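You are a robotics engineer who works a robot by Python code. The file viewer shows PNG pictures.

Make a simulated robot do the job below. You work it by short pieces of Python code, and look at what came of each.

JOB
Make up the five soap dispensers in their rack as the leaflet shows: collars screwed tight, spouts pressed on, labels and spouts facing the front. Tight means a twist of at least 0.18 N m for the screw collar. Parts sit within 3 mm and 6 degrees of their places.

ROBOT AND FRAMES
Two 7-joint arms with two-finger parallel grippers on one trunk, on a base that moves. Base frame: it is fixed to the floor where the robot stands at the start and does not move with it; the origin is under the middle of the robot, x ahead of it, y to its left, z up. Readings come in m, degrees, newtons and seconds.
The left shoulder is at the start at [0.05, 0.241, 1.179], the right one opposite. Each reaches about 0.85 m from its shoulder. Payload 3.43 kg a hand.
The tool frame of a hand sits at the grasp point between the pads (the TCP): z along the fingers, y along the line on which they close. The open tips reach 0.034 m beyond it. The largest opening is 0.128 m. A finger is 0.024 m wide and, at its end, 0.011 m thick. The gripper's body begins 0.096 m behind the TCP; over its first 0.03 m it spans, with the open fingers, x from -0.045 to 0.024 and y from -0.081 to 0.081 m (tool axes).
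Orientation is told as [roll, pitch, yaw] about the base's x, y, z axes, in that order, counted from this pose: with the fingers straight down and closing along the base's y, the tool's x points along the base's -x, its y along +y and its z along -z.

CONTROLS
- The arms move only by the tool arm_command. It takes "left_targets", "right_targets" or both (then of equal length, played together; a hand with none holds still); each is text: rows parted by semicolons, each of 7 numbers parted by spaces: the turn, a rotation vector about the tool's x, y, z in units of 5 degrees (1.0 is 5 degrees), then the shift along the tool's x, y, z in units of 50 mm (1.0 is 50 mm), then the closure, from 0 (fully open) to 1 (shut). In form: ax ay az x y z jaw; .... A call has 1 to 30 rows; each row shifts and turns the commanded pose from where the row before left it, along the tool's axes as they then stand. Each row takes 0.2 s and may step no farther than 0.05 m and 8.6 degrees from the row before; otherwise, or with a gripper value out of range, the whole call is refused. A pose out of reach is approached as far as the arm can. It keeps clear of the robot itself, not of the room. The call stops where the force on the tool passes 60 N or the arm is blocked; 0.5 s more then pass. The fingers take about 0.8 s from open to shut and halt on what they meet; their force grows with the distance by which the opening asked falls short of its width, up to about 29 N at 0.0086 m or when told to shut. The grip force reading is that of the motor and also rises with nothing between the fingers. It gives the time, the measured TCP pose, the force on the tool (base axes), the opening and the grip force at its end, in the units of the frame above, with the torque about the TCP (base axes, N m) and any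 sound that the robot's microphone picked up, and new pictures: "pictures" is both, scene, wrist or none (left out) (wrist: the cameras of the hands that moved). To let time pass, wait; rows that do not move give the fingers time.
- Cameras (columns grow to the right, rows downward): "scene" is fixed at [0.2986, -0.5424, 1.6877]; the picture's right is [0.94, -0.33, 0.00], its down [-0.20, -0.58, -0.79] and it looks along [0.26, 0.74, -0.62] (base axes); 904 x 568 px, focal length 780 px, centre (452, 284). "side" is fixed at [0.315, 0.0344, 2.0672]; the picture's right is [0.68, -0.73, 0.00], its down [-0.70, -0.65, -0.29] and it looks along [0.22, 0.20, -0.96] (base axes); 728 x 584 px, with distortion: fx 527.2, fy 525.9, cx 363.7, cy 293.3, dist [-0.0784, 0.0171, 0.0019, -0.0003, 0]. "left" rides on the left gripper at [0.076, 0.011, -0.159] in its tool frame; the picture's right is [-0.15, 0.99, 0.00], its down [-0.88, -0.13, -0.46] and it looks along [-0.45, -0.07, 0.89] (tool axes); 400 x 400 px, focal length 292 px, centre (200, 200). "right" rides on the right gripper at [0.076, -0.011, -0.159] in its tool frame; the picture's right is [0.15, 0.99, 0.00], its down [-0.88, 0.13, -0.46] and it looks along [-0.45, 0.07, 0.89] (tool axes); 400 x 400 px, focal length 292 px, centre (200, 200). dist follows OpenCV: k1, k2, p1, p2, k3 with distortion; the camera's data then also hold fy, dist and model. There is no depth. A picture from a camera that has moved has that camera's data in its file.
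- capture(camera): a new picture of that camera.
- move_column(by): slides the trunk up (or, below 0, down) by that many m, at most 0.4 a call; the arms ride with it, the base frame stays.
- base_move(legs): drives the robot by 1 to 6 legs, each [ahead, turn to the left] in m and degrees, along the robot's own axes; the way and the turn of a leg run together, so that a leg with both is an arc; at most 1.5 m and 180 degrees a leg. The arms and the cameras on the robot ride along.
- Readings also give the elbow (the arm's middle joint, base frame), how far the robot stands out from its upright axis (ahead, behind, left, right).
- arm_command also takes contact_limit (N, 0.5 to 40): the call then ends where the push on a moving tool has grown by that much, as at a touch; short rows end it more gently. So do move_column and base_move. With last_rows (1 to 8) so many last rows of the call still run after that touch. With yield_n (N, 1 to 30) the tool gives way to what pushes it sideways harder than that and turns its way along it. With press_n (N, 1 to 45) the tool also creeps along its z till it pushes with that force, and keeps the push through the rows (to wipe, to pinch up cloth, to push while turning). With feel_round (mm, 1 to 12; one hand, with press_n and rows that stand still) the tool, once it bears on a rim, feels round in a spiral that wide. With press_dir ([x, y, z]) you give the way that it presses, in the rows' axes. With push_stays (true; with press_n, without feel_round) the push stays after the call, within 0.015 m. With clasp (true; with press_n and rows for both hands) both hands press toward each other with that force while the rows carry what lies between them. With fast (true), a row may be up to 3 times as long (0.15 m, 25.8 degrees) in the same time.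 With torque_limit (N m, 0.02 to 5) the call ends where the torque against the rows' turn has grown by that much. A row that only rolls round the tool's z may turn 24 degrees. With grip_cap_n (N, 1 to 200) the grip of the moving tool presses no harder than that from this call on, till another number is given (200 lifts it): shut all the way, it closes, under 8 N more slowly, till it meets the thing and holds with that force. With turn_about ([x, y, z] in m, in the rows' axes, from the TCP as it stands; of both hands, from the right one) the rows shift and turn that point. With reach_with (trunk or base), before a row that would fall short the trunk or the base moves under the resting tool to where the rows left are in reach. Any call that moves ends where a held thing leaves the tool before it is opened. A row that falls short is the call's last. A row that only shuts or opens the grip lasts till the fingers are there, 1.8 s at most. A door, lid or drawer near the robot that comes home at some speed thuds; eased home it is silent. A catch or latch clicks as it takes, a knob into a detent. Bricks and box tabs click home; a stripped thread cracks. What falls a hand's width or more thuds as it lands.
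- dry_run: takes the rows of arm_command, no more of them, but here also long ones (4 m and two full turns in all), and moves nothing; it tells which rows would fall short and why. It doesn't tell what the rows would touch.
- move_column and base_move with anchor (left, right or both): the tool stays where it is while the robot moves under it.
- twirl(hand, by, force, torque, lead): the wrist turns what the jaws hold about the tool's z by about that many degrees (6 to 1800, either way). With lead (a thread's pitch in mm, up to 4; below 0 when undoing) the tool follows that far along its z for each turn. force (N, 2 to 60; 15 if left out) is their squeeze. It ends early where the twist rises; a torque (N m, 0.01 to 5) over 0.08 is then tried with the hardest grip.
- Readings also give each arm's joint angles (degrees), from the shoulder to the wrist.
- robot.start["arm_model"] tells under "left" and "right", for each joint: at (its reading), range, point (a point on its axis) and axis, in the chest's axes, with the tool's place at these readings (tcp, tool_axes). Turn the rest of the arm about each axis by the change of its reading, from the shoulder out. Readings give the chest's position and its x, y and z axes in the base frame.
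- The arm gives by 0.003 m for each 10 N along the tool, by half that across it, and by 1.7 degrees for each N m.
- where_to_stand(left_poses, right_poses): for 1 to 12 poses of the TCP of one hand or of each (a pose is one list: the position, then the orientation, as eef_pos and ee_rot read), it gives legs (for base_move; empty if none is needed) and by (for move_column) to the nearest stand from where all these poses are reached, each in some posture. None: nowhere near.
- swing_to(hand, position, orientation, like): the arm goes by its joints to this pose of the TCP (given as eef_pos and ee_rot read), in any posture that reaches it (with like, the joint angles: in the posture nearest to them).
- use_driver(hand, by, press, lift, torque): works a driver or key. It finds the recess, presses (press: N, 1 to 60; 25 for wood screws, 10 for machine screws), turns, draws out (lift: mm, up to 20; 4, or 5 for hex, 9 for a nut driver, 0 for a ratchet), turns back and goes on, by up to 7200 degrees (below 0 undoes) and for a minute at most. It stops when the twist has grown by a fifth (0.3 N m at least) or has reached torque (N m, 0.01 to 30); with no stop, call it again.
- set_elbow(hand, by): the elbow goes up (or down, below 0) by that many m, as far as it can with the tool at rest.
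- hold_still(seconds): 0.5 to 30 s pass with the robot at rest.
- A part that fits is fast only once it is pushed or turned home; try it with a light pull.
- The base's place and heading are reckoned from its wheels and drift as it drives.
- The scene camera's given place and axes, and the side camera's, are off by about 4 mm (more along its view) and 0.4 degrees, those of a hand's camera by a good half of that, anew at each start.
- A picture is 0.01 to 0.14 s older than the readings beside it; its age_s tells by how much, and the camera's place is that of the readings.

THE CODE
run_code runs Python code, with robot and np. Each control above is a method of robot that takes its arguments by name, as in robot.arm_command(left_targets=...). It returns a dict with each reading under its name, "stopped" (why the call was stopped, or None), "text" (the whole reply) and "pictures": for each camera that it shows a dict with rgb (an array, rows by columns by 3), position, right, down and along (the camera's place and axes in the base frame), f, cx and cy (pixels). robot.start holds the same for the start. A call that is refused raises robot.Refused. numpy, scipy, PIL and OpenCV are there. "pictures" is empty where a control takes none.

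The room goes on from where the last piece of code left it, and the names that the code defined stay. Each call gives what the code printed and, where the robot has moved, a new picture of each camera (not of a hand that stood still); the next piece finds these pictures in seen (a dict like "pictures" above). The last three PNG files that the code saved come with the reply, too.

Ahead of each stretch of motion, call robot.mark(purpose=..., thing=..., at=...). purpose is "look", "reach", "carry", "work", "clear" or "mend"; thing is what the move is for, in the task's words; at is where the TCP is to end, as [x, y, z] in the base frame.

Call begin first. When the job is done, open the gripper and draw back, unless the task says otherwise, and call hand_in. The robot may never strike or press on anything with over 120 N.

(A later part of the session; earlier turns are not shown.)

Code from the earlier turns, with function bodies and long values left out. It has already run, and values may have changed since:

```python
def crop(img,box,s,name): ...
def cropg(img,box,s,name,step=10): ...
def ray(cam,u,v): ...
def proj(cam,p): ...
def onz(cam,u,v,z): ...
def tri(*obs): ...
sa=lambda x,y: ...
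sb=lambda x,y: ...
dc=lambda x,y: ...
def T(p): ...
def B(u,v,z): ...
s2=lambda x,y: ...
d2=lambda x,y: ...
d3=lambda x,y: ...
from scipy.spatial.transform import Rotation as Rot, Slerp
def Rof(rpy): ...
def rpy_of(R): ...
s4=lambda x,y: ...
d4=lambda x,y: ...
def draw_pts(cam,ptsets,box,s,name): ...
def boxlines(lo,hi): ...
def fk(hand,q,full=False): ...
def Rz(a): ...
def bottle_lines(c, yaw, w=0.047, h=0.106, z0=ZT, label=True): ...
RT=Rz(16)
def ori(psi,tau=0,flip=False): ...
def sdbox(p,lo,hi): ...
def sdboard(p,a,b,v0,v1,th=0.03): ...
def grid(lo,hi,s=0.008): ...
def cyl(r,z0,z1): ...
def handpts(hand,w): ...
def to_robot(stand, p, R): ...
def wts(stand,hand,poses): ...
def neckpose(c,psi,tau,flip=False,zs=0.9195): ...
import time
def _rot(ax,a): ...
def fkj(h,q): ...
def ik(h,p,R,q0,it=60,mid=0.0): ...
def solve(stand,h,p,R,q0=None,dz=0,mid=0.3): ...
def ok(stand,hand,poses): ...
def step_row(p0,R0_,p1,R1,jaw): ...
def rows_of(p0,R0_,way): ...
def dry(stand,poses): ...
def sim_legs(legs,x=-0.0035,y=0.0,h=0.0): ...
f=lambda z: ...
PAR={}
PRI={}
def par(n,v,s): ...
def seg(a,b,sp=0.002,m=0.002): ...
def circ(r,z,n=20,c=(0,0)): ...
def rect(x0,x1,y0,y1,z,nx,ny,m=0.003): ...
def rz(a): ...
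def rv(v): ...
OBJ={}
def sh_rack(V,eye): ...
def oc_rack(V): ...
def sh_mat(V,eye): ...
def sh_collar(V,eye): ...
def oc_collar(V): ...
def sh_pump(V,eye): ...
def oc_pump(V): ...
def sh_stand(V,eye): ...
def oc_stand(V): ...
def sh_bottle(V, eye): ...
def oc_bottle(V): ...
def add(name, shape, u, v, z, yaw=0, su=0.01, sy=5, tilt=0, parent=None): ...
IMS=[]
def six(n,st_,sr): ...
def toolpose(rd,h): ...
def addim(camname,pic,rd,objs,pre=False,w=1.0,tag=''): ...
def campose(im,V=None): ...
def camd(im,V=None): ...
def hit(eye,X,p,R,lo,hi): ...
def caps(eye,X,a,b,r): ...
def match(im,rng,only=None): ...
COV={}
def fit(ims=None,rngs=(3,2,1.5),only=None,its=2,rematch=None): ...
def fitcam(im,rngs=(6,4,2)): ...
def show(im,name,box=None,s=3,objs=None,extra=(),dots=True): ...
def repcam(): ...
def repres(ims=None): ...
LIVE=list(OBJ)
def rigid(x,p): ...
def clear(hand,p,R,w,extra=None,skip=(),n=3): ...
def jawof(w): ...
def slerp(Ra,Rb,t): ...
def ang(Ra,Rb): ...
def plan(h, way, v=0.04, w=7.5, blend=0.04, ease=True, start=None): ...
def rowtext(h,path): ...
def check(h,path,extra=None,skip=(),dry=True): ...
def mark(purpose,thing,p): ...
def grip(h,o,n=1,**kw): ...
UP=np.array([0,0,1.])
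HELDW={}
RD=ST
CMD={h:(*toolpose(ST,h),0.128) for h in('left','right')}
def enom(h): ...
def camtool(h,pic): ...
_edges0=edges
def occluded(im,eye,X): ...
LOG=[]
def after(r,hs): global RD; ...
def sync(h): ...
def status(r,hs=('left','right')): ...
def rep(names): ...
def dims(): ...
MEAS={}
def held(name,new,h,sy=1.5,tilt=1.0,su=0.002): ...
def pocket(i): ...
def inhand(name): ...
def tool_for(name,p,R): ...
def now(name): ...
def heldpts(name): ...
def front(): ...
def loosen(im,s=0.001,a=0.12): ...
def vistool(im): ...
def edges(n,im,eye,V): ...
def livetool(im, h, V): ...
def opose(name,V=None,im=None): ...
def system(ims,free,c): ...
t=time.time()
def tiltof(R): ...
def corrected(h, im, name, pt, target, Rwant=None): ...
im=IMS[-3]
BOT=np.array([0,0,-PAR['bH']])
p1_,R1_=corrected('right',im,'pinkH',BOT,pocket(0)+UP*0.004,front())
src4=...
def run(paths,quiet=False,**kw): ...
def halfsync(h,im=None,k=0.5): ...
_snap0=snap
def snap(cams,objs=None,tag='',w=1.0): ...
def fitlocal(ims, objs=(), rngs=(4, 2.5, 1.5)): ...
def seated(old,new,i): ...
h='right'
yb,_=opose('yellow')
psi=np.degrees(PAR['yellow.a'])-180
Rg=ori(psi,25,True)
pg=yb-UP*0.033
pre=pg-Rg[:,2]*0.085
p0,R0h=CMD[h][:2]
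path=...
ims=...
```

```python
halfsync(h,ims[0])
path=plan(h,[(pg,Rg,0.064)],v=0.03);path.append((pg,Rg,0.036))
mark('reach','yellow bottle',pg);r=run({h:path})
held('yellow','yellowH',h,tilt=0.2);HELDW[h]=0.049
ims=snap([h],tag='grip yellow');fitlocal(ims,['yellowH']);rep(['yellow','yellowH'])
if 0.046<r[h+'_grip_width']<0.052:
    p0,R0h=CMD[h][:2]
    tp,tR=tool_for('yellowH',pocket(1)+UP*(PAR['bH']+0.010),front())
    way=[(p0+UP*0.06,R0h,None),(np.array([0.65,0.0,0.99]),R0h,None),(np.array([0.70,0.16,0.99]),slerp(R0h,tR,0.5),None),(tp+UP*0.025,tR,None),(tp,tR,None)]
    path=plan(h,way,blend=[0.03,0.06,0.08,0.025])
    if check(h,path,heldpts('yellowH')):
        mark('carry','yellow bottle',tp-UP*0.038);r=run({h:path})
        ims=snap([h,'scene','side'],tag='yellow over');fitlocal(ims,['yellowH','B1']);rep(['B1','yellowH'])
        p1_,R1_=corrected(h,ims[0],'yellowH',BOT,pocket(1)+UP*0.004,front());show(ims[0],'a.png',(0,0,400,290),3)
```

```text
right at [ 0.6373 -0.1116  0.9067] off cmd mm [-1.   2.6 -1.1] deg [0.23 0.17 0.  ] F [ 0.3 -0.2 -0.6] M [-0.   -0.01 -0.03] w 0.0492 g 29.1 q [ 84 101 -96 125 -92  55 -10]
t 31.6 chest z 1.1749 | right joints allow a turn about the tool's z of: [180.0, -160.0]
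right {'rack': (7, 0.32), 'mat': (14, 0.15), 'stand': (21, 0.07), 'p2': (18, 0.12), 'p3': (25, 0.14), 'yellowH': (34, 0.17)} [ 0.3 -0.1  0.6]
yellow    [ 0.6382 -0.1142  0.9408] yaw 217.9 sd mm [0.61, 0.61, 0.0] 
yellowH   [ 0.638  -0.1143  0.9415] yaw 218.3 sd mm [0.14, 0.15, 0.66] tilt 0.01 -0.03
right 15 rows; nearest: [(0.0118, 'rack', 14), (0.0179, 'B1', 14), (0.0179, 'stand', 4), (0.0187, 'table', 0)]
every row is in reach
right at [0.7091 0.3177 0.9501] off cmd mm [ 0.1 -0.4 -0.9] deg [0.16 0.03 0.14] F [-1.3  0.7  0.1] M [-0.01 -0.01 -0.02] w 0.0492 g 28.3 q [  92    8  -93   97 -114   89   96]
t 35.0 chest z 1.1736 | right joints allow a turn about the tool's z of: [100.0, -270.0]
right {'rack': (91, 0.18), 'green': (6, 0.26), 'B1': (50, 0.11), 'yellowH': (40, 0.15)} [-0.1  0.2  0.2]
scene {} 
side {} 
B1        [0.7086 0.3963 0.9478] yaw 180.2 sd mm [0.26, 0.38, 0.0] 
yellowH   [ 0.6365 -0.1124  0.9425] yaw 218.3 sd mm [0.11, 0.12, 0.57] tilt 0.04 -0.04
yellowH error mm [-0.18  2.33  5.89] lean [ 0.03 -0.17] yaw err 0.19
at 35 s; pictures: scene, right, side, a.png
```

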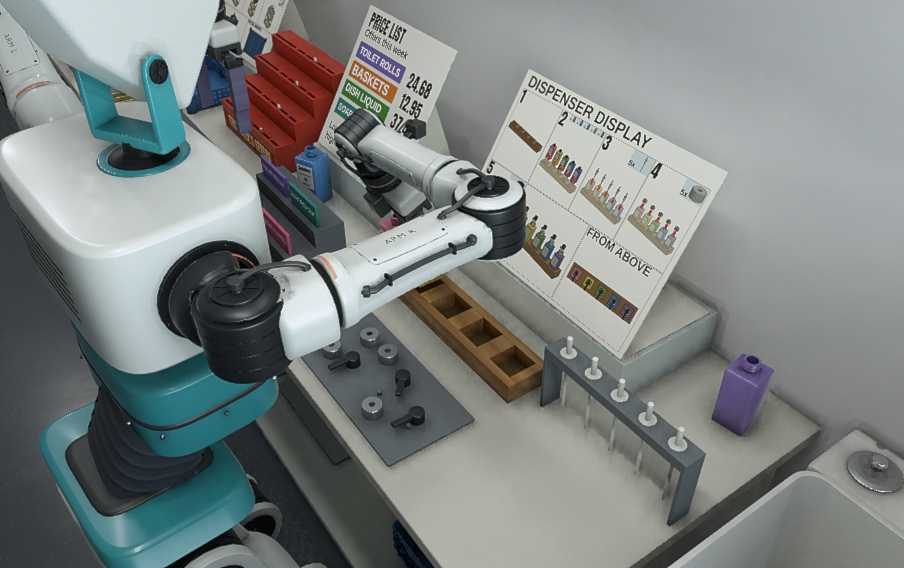

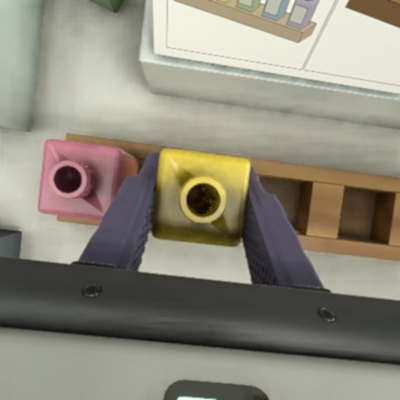

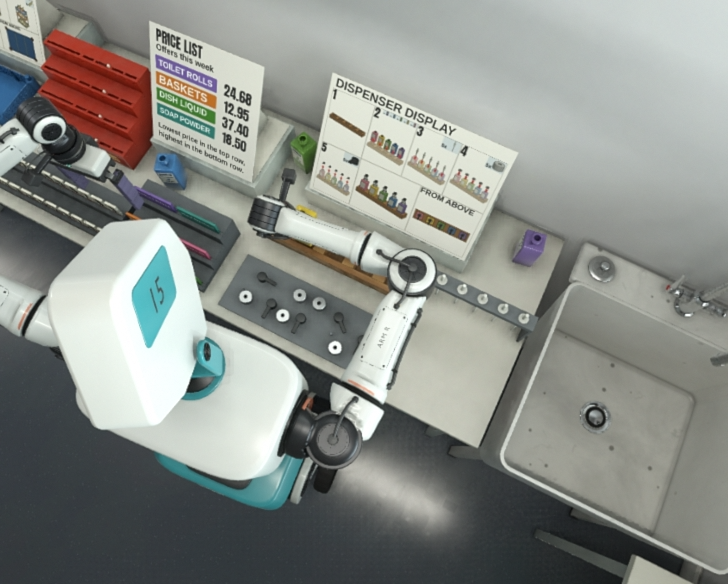

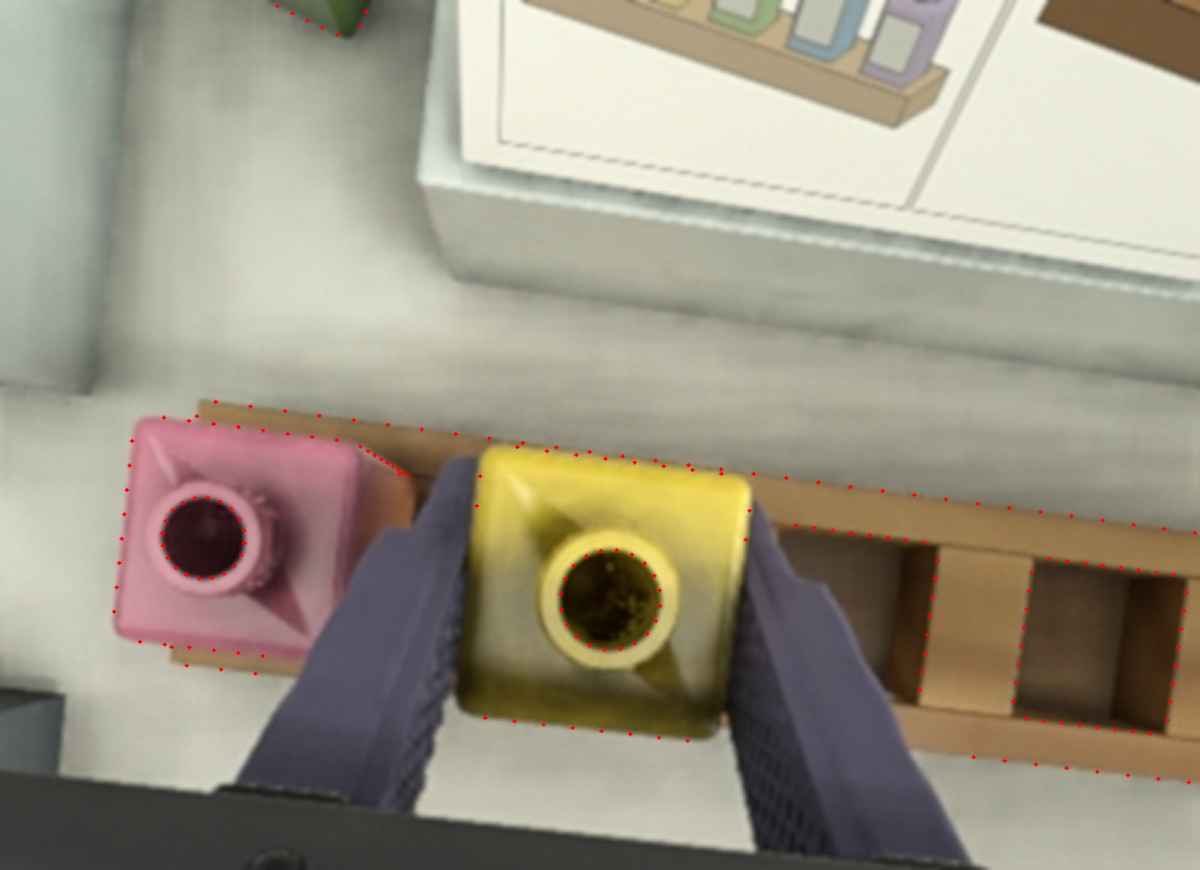

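```python
gi=[m for m in IMS if m['tag']=='grip yellow'][0];print(gi['pic']['age_s'],ims[0]['pic']['age_s'])
crop(gi['pic']['rgb'],(120,120,280,270),4,'a.png')
def lower(h,p1_,R1_,ds,lim=5):
    path=[(p1_,R1_,CMD[h][2])]+[(p1_-UP*d,R1_,CMD[h][2]) for d in ds]
    return run({h:path},contact_limit=lim)
DS=(0.004,0.008,0.013,0.018,0.023,0.027,0.030,0.033,0.036,0.039)
r=lower(h,p1_,R1_,DS);print(now('yellowH')[0])
```

```text
0.054 0.024
right at [0.7086 0.3174 0.9126] off cmd mm [-0.6  1.4  0.3] deg [0.14 0.09 0.4 ] F [ 0.5 -0.2  0.2] M [-0.06 -0.02 -0.04] w 0.0492 g 29.0 q [  88    8  -97   96 -118   85   97]
t 37.7 chest z 1.1792 | right joints allow a turn about the tool's z of: [100.0, -270.0] | stopped in row 11 (right hand): the force on the tool changed by as much as was asked; the commanded pose now lies on the row's line, as far along as the tool got
[0.7076 0.3173 0.9484]
at 38 s; pictures: scene, right, side, a.png
```

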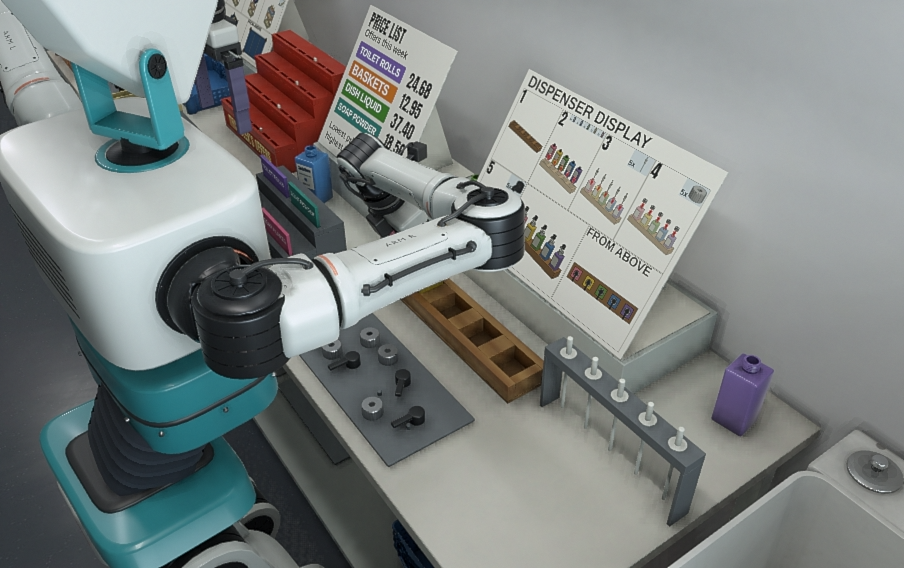

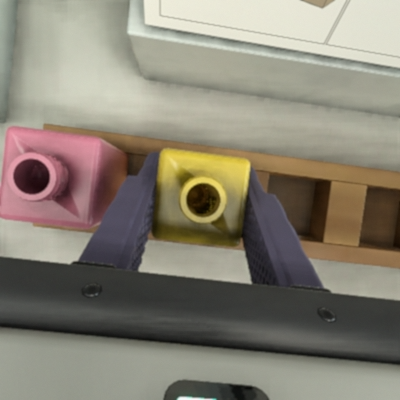

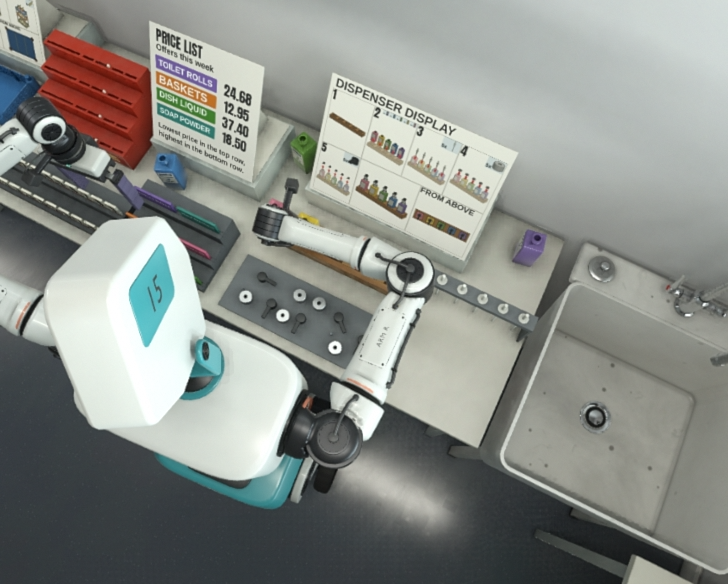

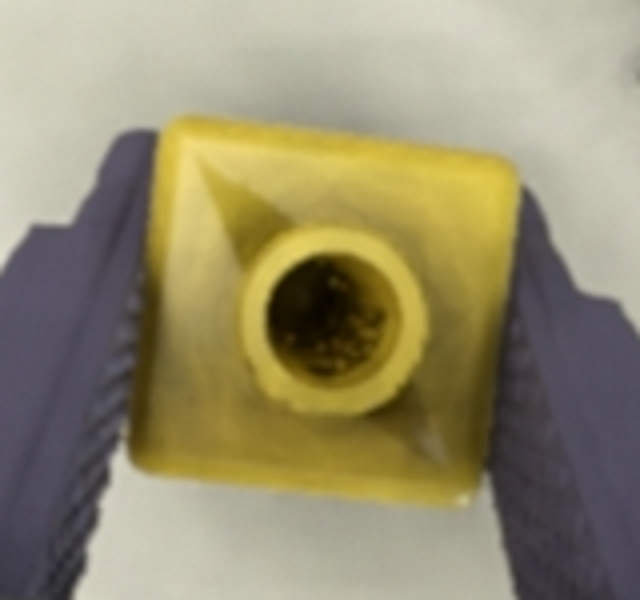

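```python
gi['on']=False
def held(name,new,h,sy=1.5,tilt=1.0,su=0.003):
    p,R=opose(name);tp_,Rt=MEAS[h];y=Rt[:,1]*[1,1,0];y/=np.linalg.norm(y);p=p-y*((p-tp_)@Rt[:,1])
    add(new,OBJ[name]['shape'],*p,np.degrees(PAR[name+'.a']),su=su,sy=sy,tilt=tilt,parent=(h,*MEAS[h]))
    LIVE.remove(name);LIVE.append(new)
mark('clear','yellow bottle',CMD[h][0]+[-0.025,0,0.085]);grip(h,0.064,quiet=True);HELDW[h]=0;seated('yellowH','B2',1)
b_,_=opose('purple');psi=np.degrees(PAR['purple.a'])-90;Rg=ori(psi,24,True);pg=b_-UP*0.031;pre=pg-Rg[:,2]*0.085
Mz=front()@opose('purple')[1].T;print('at place',clear(h,pocket(4)+UP*(0.093-0.031),Mz@Rg,0.066,n=5),'at pick',clear(h,pg,Rg,0.07,n=4))
p0,R0h=CMD[h][:2]
path=plan(h,[(p0+[-0.02,0,0.09],R0h,None),(np.array([0.72,0.05,1.04]),slerp(R0h,Rg,0.7),None),(np.array([0.84,-0.18,1.03]),Rg,0.072),(pre,Rg,0.072)],blend=[0.025,0.08,0.04])
if check(h,path):
    mark('reach','purple bottle',pg);r=run({h:path})
    ims=snap(['right','scene','side'],tag='pre purple');fitlocal(ims,['B1','B2','purple']);rep(['B1','B2','purple']);print(pocket(1),livetool(ims[0],h,PAR)[0])
    show(ims[0],'a.png',(0,0,400,290),3);show(ims[1],'b.png',(340,170,560,410),4)
```

```text
at place [(0.0213, 'stems'), (0.028, 'rack'), (0.0425, 'stand'), (0.0467, 'lplinth'), (0.052, 'leaflet')] at pick [(0.0104, 'purple'), (0.0539, 'table'), (0.0643, 'wall'), (0.0682, 'lplinth')]
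right 19 rows; nearest: [(0.0065, 'B1', 0), (0.0067, 'B2', 0), (0.0299, 'purple', 18), (0.0351, 'leaflet', 14)]
every row is in reach
right at [ 0.8893 -0.1931  0.9861] off cmd mm [ 2.6  1.2 -1.4] deg [ 0.17 -0.06  0.17] F [-0.4  0.   0.6] M [0.01 0.03 0.01] w 0.0714 g 0.1 q [ 90  61 -84  64 -92  70   0]
t 43.0 chest z 1.1779 | right joints allow a turn about the tool's z of: [170.0, -170.0]
right {'purple': (52, 0.11)} [0.9 0.  0.3]
scene {'purple': (59, 0.15), 'B1': (64, 0.2), 'B2': (68, 0.2)} 
side {'purple': (9, 0.22), 'B1': (78, 0.24), 'B2': (78, 0.17)} 
B1        [0.7079 0.3963 0.9478] yaw 180.0 sd mm [0.25, 0.37, 0.0] 
B2        [0.7069 0.3155 0.9478] yaw 180.0 sd mm [0.23, 0.32, 0.0] 
purple    [ 0.9208 -0.1891  0.9408] yaw 99.1 sd mm [0.3, 0.24, 0.0] 
[0.7079 0.3155 0.8549] [ 0.8895 -0.1941  0.9859]
at 43 s; pictures: scene, right, side, a.png, b.png
```

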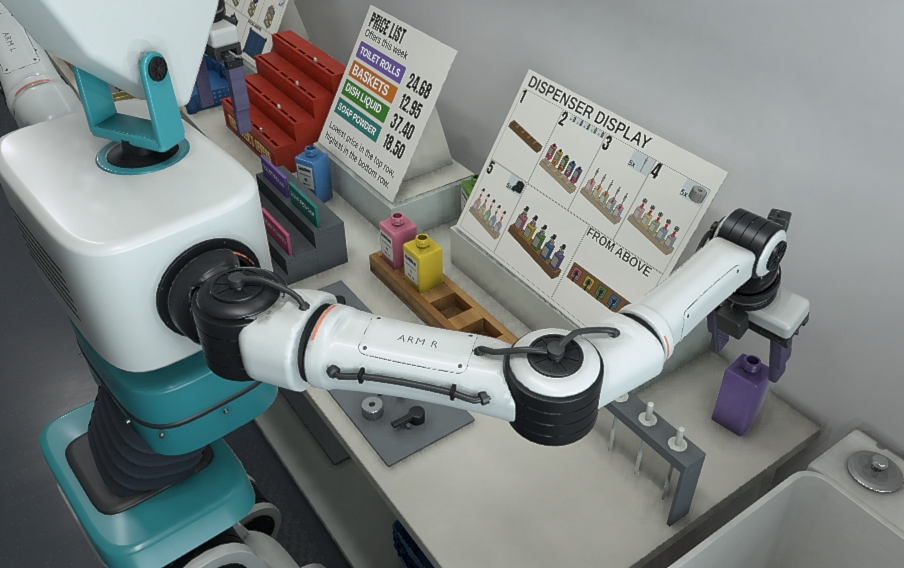

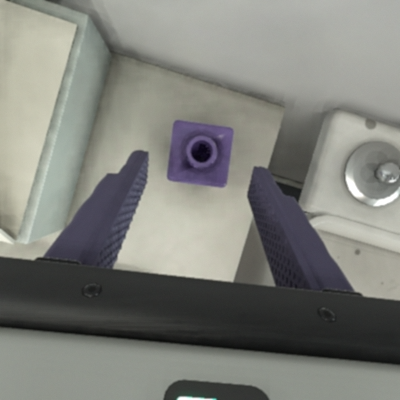

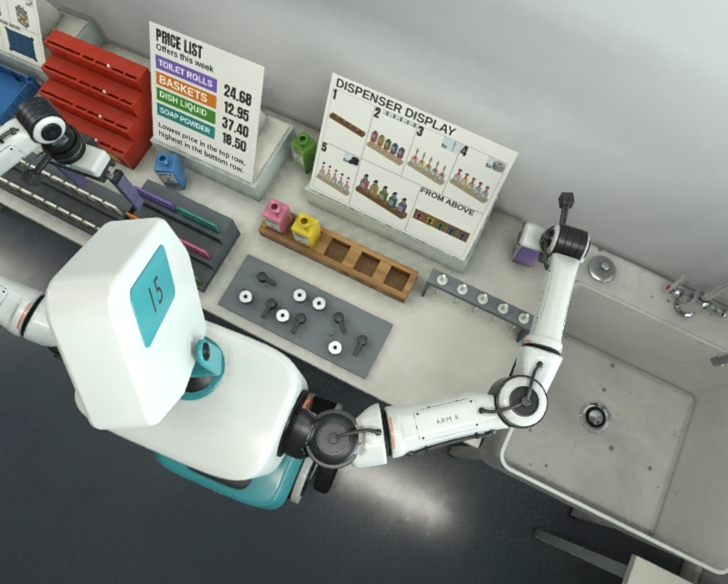

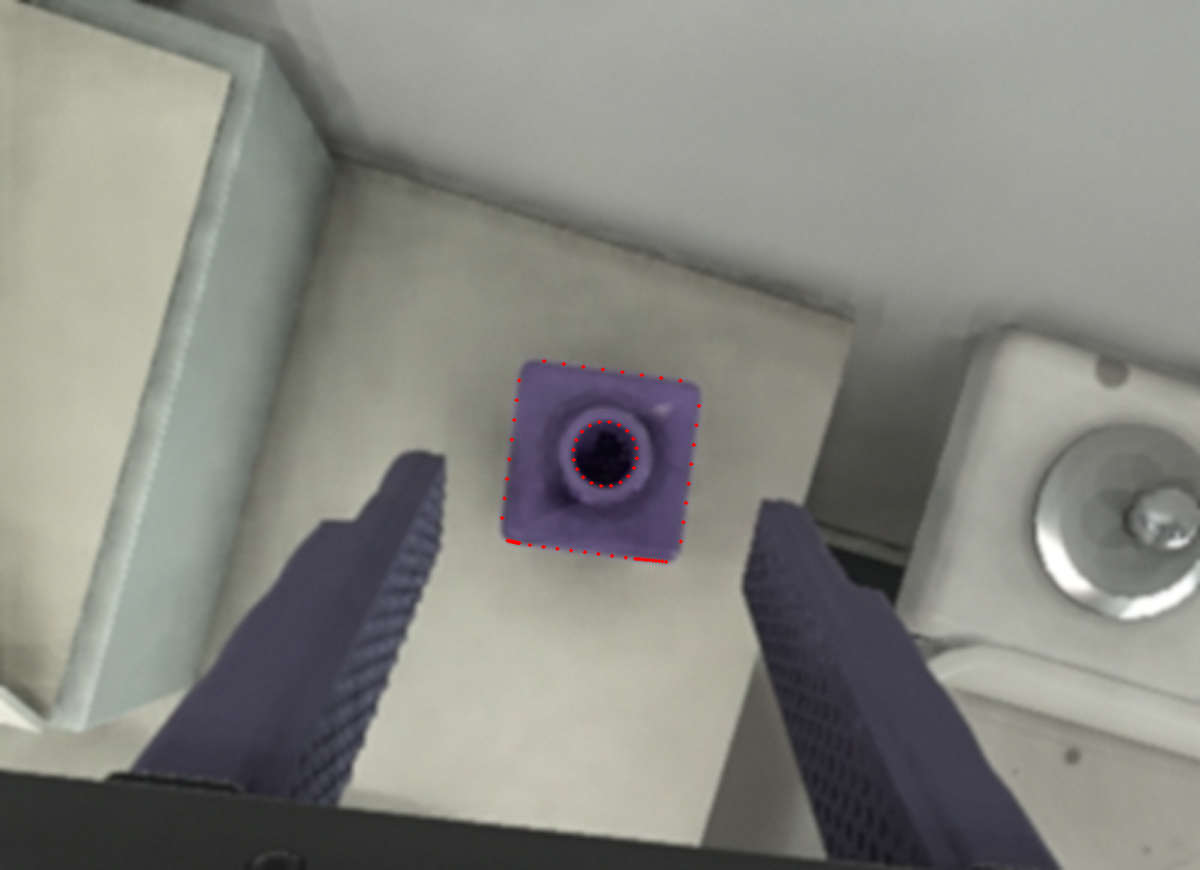

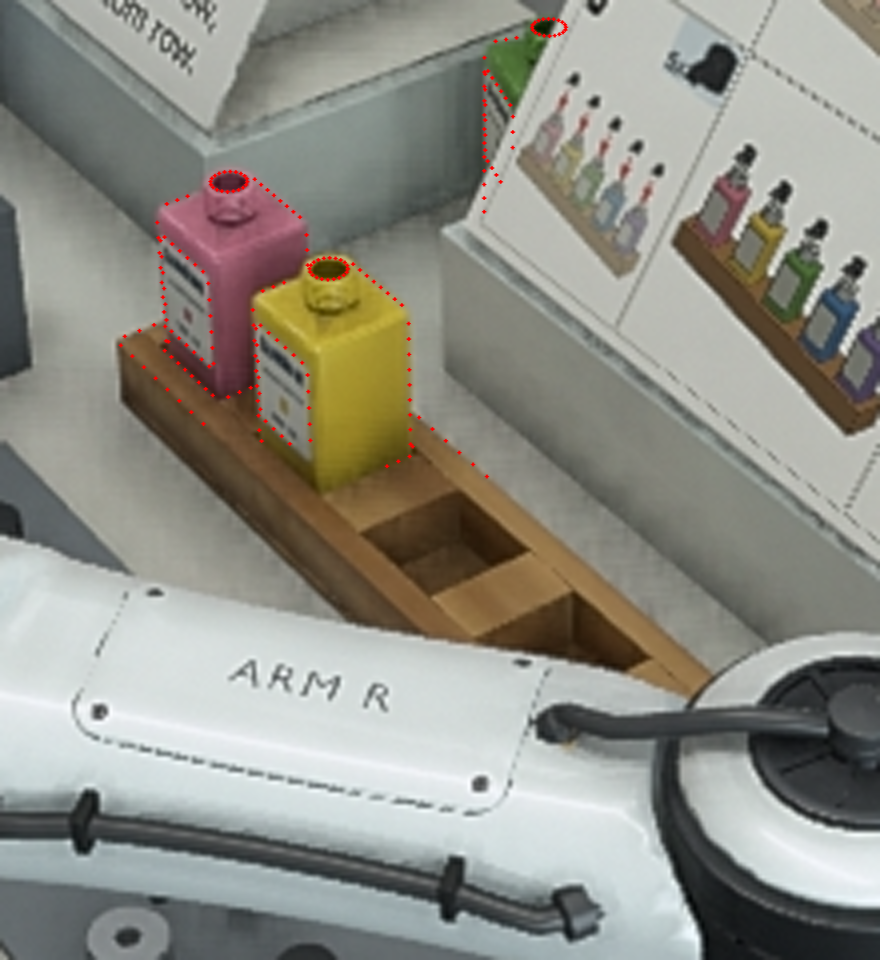

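```python
halfsync(h,ims[0])
b_,_=opose('purple');psi=np.degrees(PAR['purple.a'])-90;Rg=ori(psi,24,True);pg=b_-UP*0.031
path=plan(h,[(pg,Rg,0.064)],v=0.03);path.append((pg,Rg,0.036))
mark('reach','purple bottle',pg);r=run({h:path})
held('purple','purpleH',h,tilt=0.2);HELDW[h]=0.049
ims=snap([h],tag='grip purple');fitlocal(ims,['purpleH'],rngs=(5,3,1.5));rep(['purple','purpleH'])
if 0.046<r[h+'_grip_width']<0.052:
    p0,R0h=CMD[h][:2]
    tp,tR=tool_for('purpleH',pocket(4)+UP*(PAR['bH']+0.010),front())
    way=[(p0+[-0.01,0,0.08],R0h,None),(np.array([0.82,-0.15,1.085]),slerp(R0h,tR,0.2),None),(np.array([tp[0]+0.005,tp[1]-0.005,1.085]),tR,None),(tp,tR,None)]
    path=plan(h,way,blend=[0.04,0.06,0.04])
    if check(h,path,heldpts('purpleH')):
        mark('carry','purple bottle',tp-UP*0.038);r=run({h:path})
        ims=snap([h,'scene','side'],tag='purple over');fitlocal(ims,['purpleH']);rep(['purpleH'])
        p1_,R1_=corrected(h,ims[0],'purpleH',BOT,pocket(4)+UP*0.004,front());show(ims[0],'a.png',(0,0,400,290),3)
```

```text
right at [ 0.9209 -0.1867  0.9086] off cmd mm [ 0.1  2.4 -1.2] deg [ 0.3   0.2  -0.07] F [-0.7  0.1  0.5] M [-0.05 -0.02  0.01] w 0.0494 g 29.2 q [ 81  53 -85  52 -91  62  -5]
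t 45.0 chest z 1.1779 | right joints allow a turn about the tool's z of: [170.0, -160.0]
right {'purpleH': (40, 0.14)} [0. 0. 0.]
purple    [ 0.9208 -0.1891  0.9408] yaw 99.1 sd mm [0.3, 0.24, 0.0] 
purpleH   [ 0.9215 -0.1866  0.9408] yaw 99.4 sd mm [0.13, 0.15, 0.79] tilt 0.00 -0.03
right 19 rows; nearest: [(0.0118, 'rack', 18), (0.0177, 'table', 0), (0.0251, 'stems', 10), (0.0387, 'leaflet', 8)]
every row is in reach
right at [0.7052 0.0687 0.9527] off cmd mm [-3.3  0.  -0.9] deg [ 0.24  0.26 -0.06] F [0.4 0.7 1.1] M [-0.    0.03 -0.01] w 0.0494 g 28.7 q [ 84  62 -84 104 -76  74 -44]
t 49.3 chest z 1.1747 | right joints allow a turn about the tool's z of: [220.0, -130.0]
right {'rack': (77, 0.22), 'mat': (31, 0.17), 'c3': (34, 0.2), 'purpleH': (41, 0.15)} [ 0.8  0.2 -0.3]
scene {} 
side {'purpleH': (23, 0.21)} 
purpleH   [ 0.9215 -0.1866  0.9429] yaw 99.4 sd mm [0.09, 0.11, 0.65] tilt 0.06 -0.01
purpleH error mm [-2.92  0.13  7.63] lean [ 0.31 -0.2 ] yaw err 0.04
at 49 s; pictures: scene, right, side, a.png
```

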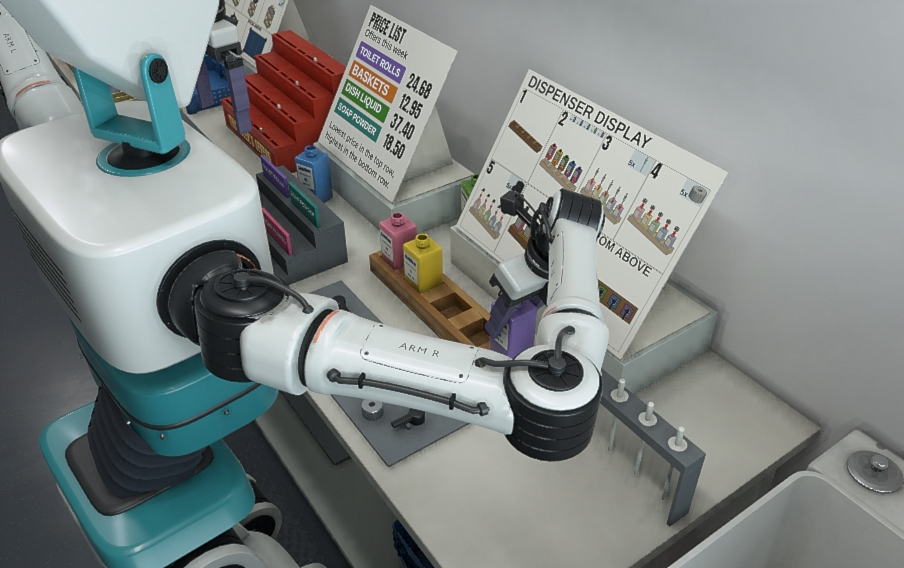

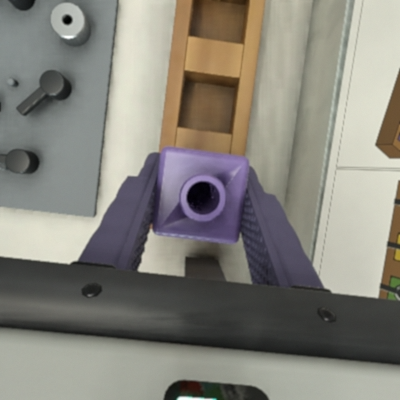

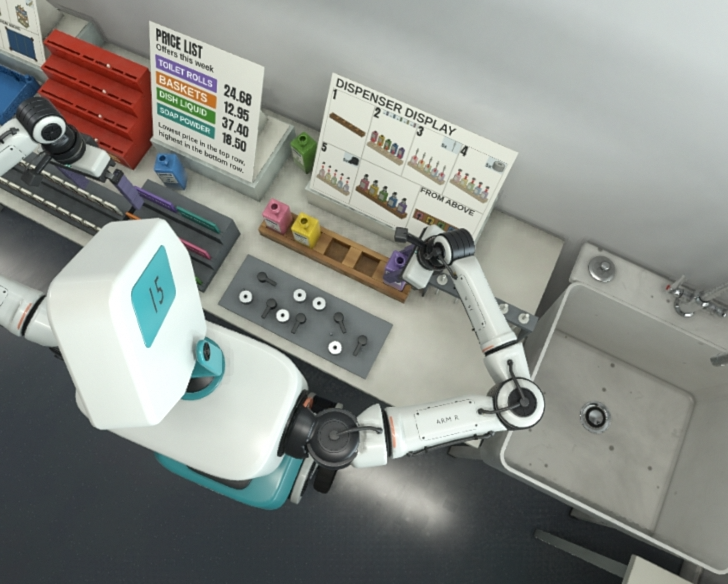

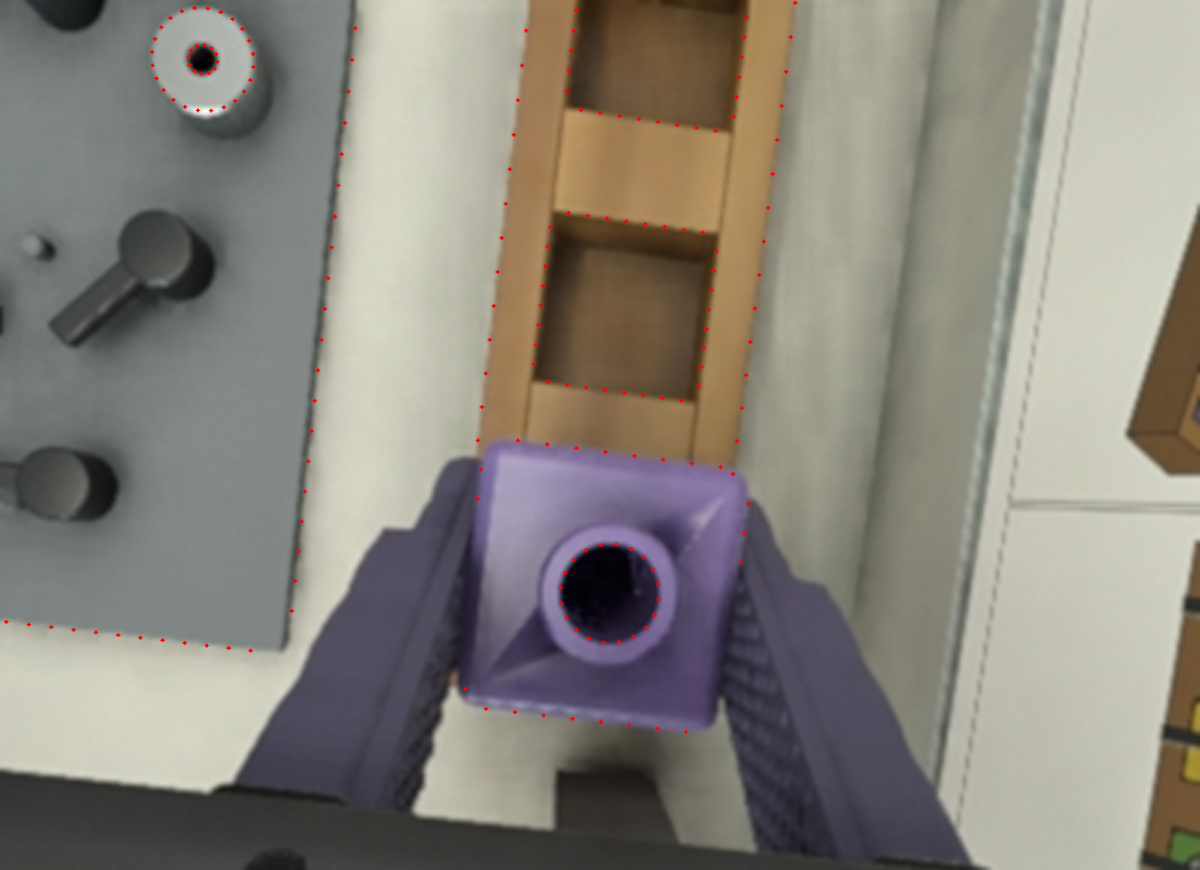

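```python
r=lower(h,p1_,R1_,DS);print(now('purpleH')[0])
for x in LOG:print(x[0],(x[1]*1e3).round(1),x[2].round(2))
```

```text
right at [0.7075 0.0687 0.9148] off cmd mm [-3.4 -0.1  0.1] deg [ 0.07  0.12 -0.08] F [-0.6  0.2 -0.3] M [-0.02  0.05  0.02] w 0.0494 g 29.0 q [ 80  61 -86 103 -79  70 -45]
t 52.0 chest z 1.1746 | right joints allow a turn about the tool's z of: [220.0, -120.0] | stopped in row 11 (right hand): the force on the tool changed by as much as was asked; the commanded pose now lies on the row's line, as far along as the tool got
[0.7074 0.0694 0.949 ]
left [ 0.4 -0.2 -1.6] [ 0.05 -0.01 -0.01]
right [-0.8  3.2  1.2] [ 0.21 -0.02 -0.  ]
right [-1.3  2.8 -0.3] [ 0.19  0.02 -0.15]
right [-0.1  1.2  0.8] [ 0.03  0.08 -0.1 ]
right [ 1.2 -0.1  1.7] [ 0.06 -0.01 -0.08]
right [ 1.2 -0.1  1.7] [ 0.11 -0.02  0.01]
right [0.4 2.4 1.1] [0.07 0.08 0.04]
right [0.1 0.7 1.9] [ 0.08 -0.01  0.02]
right [ 0.7 -0.4  0.4] [ 0.03  0.05 -0.08]
right [1.1 2.1 1.2] [ 0.07 -0.01 -0.11]
right [2.5 1.5 1.6] [ 0.   -0.13 -0.11]
right [0.6 1.3 2.8] [ 0.04 -0.09 -0.02]
right [-0.4  2.1  1. ] [-0.02  0.15 -0.09]
right [-0.2  2.1 -0.3] [0.14 0.14 0.  ]
right [-0.   3.6  0.2] [-0.04  0.11 -0.04]
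at 52 s; pictures: scene, right, side
```

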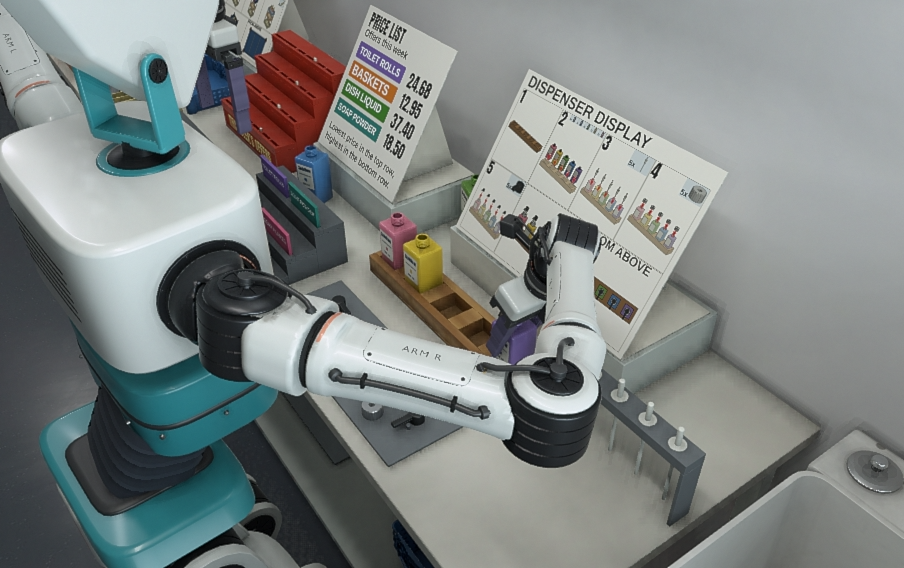

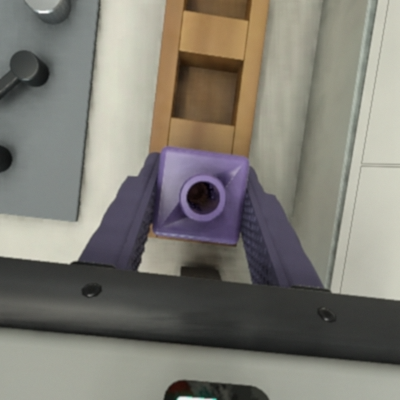

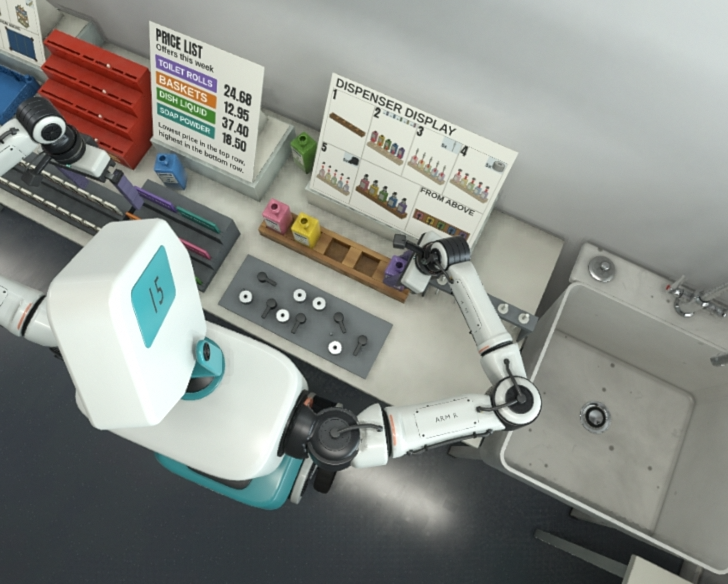

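```python
h='right'
def pumppose(c,psi,tau):
    R=ori(psi,tau,True);return np.array(c)+UP*(0.003+0.012*np.sin(np.radians(tau))+0.011*np.cos(np.radians(tau)))-R[:,2]*0.023,R
pp,Rp=pumppose(opose('p1')[0],45,12);preP=pp-Rp[:,2]*0.055
mark('clear','purple bottle',preP);grip(h,0.068,quiet=True);HELDW[h]=0;seated('purpleH','B5',4)
p0,R0h=CMD[h][:2]
path=plan(h,[(p0+[0,-0.015,0.115],R0h,None),(preP,Rp,0.030)],blend=[0.035])
if check(h,path):
    r=run({h:path})
    ims=snap(['right','scene','side'],LIVE+['fingers'][:0],tag='wait p1');fitlocal(ims,['B5']);rep(['B5']);print(pocket(4))
    show(ims[0],'a.png',(0,0,400,290),3)
b_,_=opose('blue');psi=np.degrees(PAR['blue.a'])-180;Rg=ori(psi,25,True);pg=b_-UP*0.033;pre=pg-Rg[:,2]*0.10
print(clear('left',pg,Rg,0.07,n=5))
Rpl=ori(0,25,True);pl=pocket(3)+UP*0.06
for mid in (ori(100,0,True),ori(-80,0,True)):
    way=[(np.array([0.58,0.69,1.08]),mid,0),(pre,Rg,0),(pg,Rg,0),(pg+UP*0.16,Rg,0),(np.array([0.65,0.4,1.07]),Rpl,0),(pl+UP*0.14,Rpl,0),(pl,Rpl,0)]
    print(robot.dry_run(left_targets=rows_of(*CMD['left'][:2],way))['text'])
```

```text
right 11 rows; nearest: [(0.0068, 'B5', 0), (0.0252, 'stems', 7), (0.0421, 'rack', 0), (0.0461, 'stand', 0)]
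every row is in reach
right at [ 0.7113 -0.0413  1.0323] off cmd mm [-0.7  2.  -1.4] deg [-0.05  0.09 -0.1 ] F [0.3 0.1 0.9] M [-0.02 -0.02 -0.02] w 0.0351 g 0.1 q [ 97  71 -82 108 -83  91  -1]
t 55.8 chest z 1.1748 | right joints allow a turn about the tool's z of: [170.0, -170.0]
right {'rack': (52, 0.26), 'mat': (38, 0.17), 'stand': (23, 0.2), 'p1': (32, 0.09), 'B5': (52, 0.15)} [ 0.2  0.7 -0.4]
scene {} 
side {'B5': (77, 0.23)} 
B5        [0.709  0.0694 0.9478] yaw 179.4 sd mm [0.17, 0.2, 0.0] 
[0.7085 0.0693 0.8549]
[(0.0076, 'pplinth'), (0.0104, 'blue'), (0.0181, 'price'), (0.0214, 'tags'), (0.0228, 'tagrack')]
left hand would fall short: row 6, 7 (row 6: joint 1, 2 at its end (1 is at the shoulder); short by 0.23 m and 0.0 degrees; another posture of the arm reaches the last pose; with reach_with the robot looks for a place from which the rows are in reach)
left hand would fall short: row 2, 3, 4, 5, 6, 7 (row 2: joint 2, 7 at its end (1 is at the shoulder); short by 0.033 m and 30.0 degrees; another posture of the arm reaches the last pose; with reach_with the robot looks for a place from which the rows are in reach)
at 56 s; pictures: scene, right, side, a.png
```

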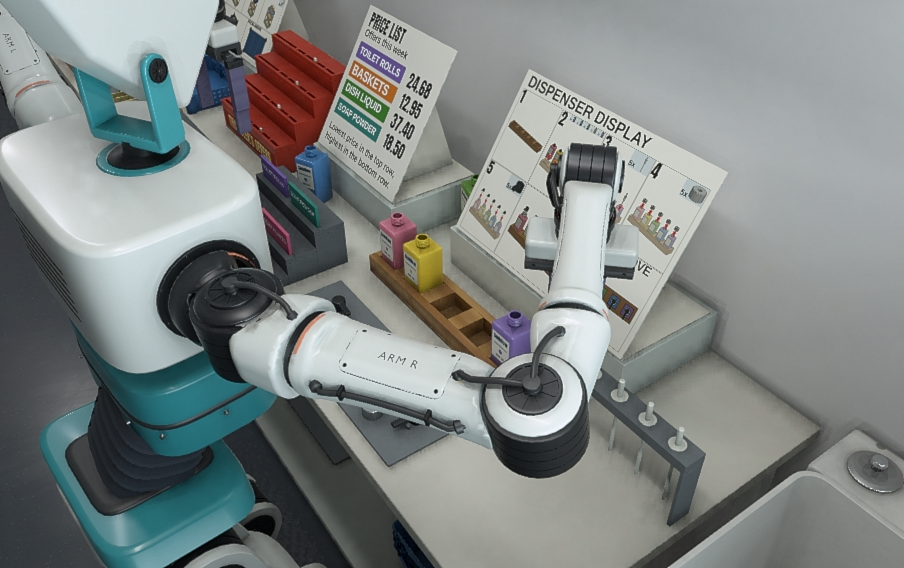

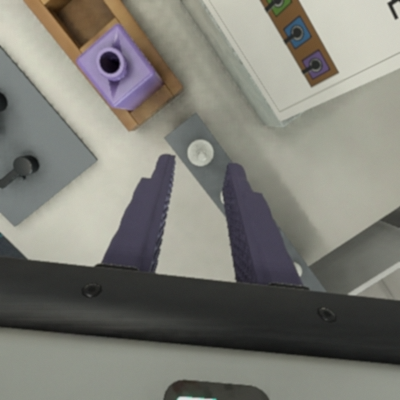

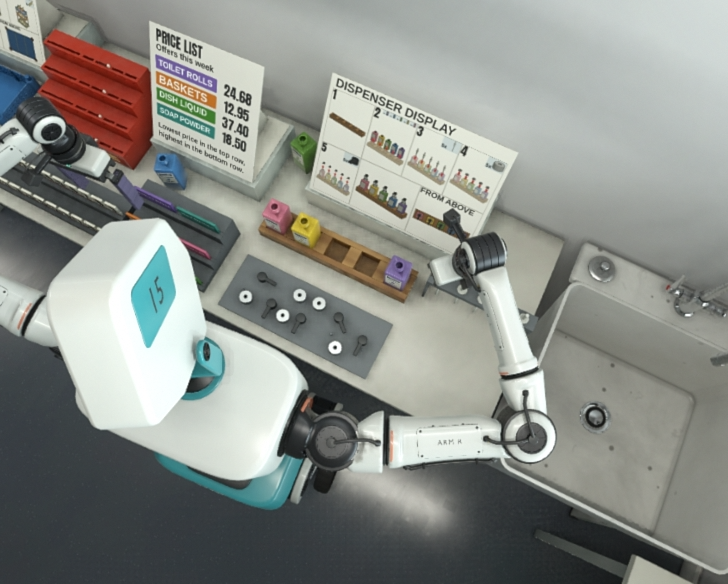

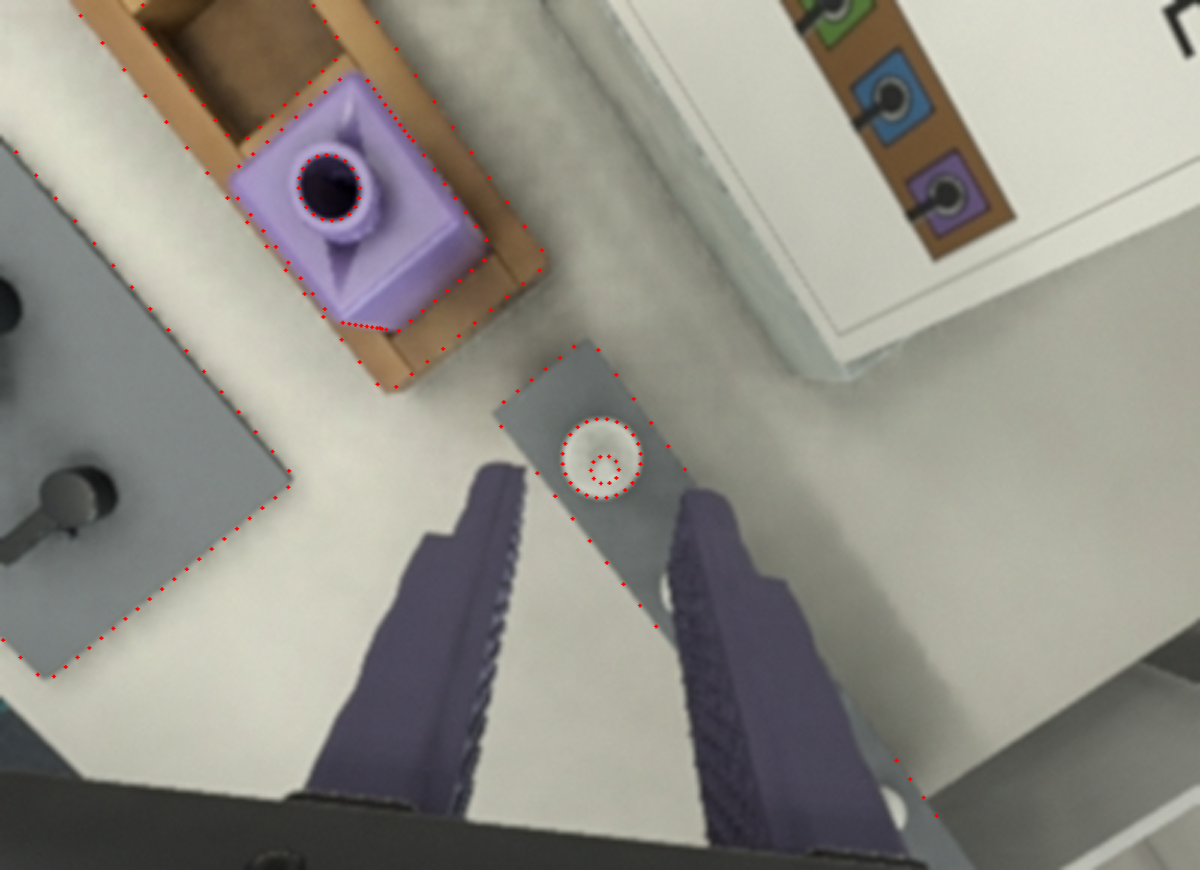

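```python
_plan0=plan
def plan(h,way,**kw):
    out=_plan0(h,way,**kw);o0=(kw.get('start') or CMD[h])[2]
    # opening changes only in steps of 4 mm or more
    os_=[o for _,_,o in out];res=[];cur=o0
    for i,o in enumerate(os_):
        j=i
        while j+1<len(os_) and abs(os_[j+1]-os_[j])>1e-9 and (os_[j+1]-os_[j])*(o-cur)>0:j+=1
        end=os_[j]
        if abs(end-cur)>1e-9 and (abs(o-cur)>=0.004 or i==j):cur=end if abs(end-o)<0.006 else o
        res.append(cur)
    return [(p,R,o) for (p,R,_),o in zip(out,res)]
CHP=lambda:(RT.T@np.array([0.1568,0.2961,1.178]),Rz(6.0))
def wfk(h,q):
    c,Rc_=CHP();p,R,ps,_=fkj(h,q);return Rc_@p+c,Rc_@R,ps@Rc_.T+c
def wik(h,p,R,q0,**k):
    c,Rc_=CHP();q,e,ps=ik(h,Rc_.T@(p-c),Rc_.T@R,q0,**k);return q,e,ps@Rc_.T+c
ql=np.array(RD['left_joint angles']);print(wfk('left',ql)[0],MEAS['left'][0])
Rg=ori(psi,22,True);pg=b_-UP*0.031-0.005*np.array([np.cos(np.radians(psi)),np.sin(np.radians(psi)),0]);pre=pg-Rg[:,2]*0.105
print(clear('left',pg,Rg,0.066,n=5))
for q0 in ([90,80,84,100,90,-80,0],[80,80,84,100,90,-80,0],[70,80,84,100,90,-80,0],[90,80,-84,100,90,-80,0]):
    q,e,ps=wik('left',pre,Rg,q0);print(q.round(0),round(e,4),ps[3])
q1=wik('left',pre,Rg,[90,80,84,100,90,-80,0])[0]
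for t in np.linspace(0,1,11):
    p,R,ps=wfk('left',ql+(q1-ql)*t);print(round(t,1),p,R[:,2].round(2),ps[3],clear('left',p,R,0.128,n=2))
```

```text
[0.5344 0.6782 1.1058] [0.5332 0.6786 1.1016]
[(0.0084, 'blue'), (0.0143, 'pplinth'), (0.0202, 'tagrack'), (0.0233, 'price'), (0.0239, 'tags')]
[  69.  -23.   57.  113.  -59. -108.  125.] 0.0141 [0.5432 0.4102 1.0844]
[  67.  -23.   54.  113.  -57. -110.  126.] 0.0006 [0.5395 0.4093 1.0744]
[ -27.  114.   23.  113.   90.  -62. -126.] 0.0 [0.3049 0.7721 1.2903]
[  94.   78.  -86.  113.   77.  -84. -129.] 0.0 [0.309  0.7926 1.1858]
0.0 [0.5344 0.6782 1.1058] [-0. -0. -1.] [0.2471 0.7637 1.3179] [(0.1257, 'tags'), (0.1637, 'tagrack')]
0.1 [0.5743 0.7238 1.1278] [ 0.29  0.08 -0.95] [0.2355 0.7878 1.2505] [(0.1386, 'tags'), (0.1551, 'red')]
0.2 [0.6061 0.7702 1.1591] [ 0.54  0.17 -0.83] [0.2428 0.7968 1.1801] [(0.1403, 'red'), (0.1804, 'tags')]
0.3 [0.6232 0.8181 1.1896] [ 0.7   0.27 -0.66] [0.2685 0.7902 1.1137] [(0.1423, 'red'), (0.2007, 'price')]
0.4 [0.6256 0.8644 1.2066] [ 0.77  0.38 -0.51] [0.3097 0.7681 1.0579] [(0.1396, 'red'), (0.2182, 'price')]
0.5 [0.6202 0.9018 1.2007] [ 0.76  0.49 -0.43] [0.3614 0.7314 1.0181] [(0.124, 'red'), (0.2278, 'tags')]
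0.6 [0.6166 0.9205 1.1704] [ 0.7   0.56 -0.45] [0.4171 0.6819 0.9973] [(0.0958, 'red'), (0.1998, 'tags')]
0.7 [0.6217 0.9117 1.123 ] [ 0.63  0.56 -0.55] [0.4694 0.6218 0.9963] [(0.0611, 'red'), (0.1566, 'tags')]
0.8 [0.6353 0.8706 1.0719] [ 0.55  0.47 -0.68] [0.5115 0.5541 1.0133] [(0.0395, 'red'), (0.094, 'tags')]
0.9 [0.6502 0.7999 1.0309] [ 0.47  0.33 -0.82] [0.5373 0.4823 1.0443] [(0.0443, 'blue'), (0.0509, 'red')]
1.0 [0.6553 0.7099 1.0087] [ 0.34  0.16 -0.93] [0.5429 0.4101 1.0836] [(0.0328, 'tags'), (0.0568, 'blue')]
at 56 s; pictures: none, as the robot has not moved
```

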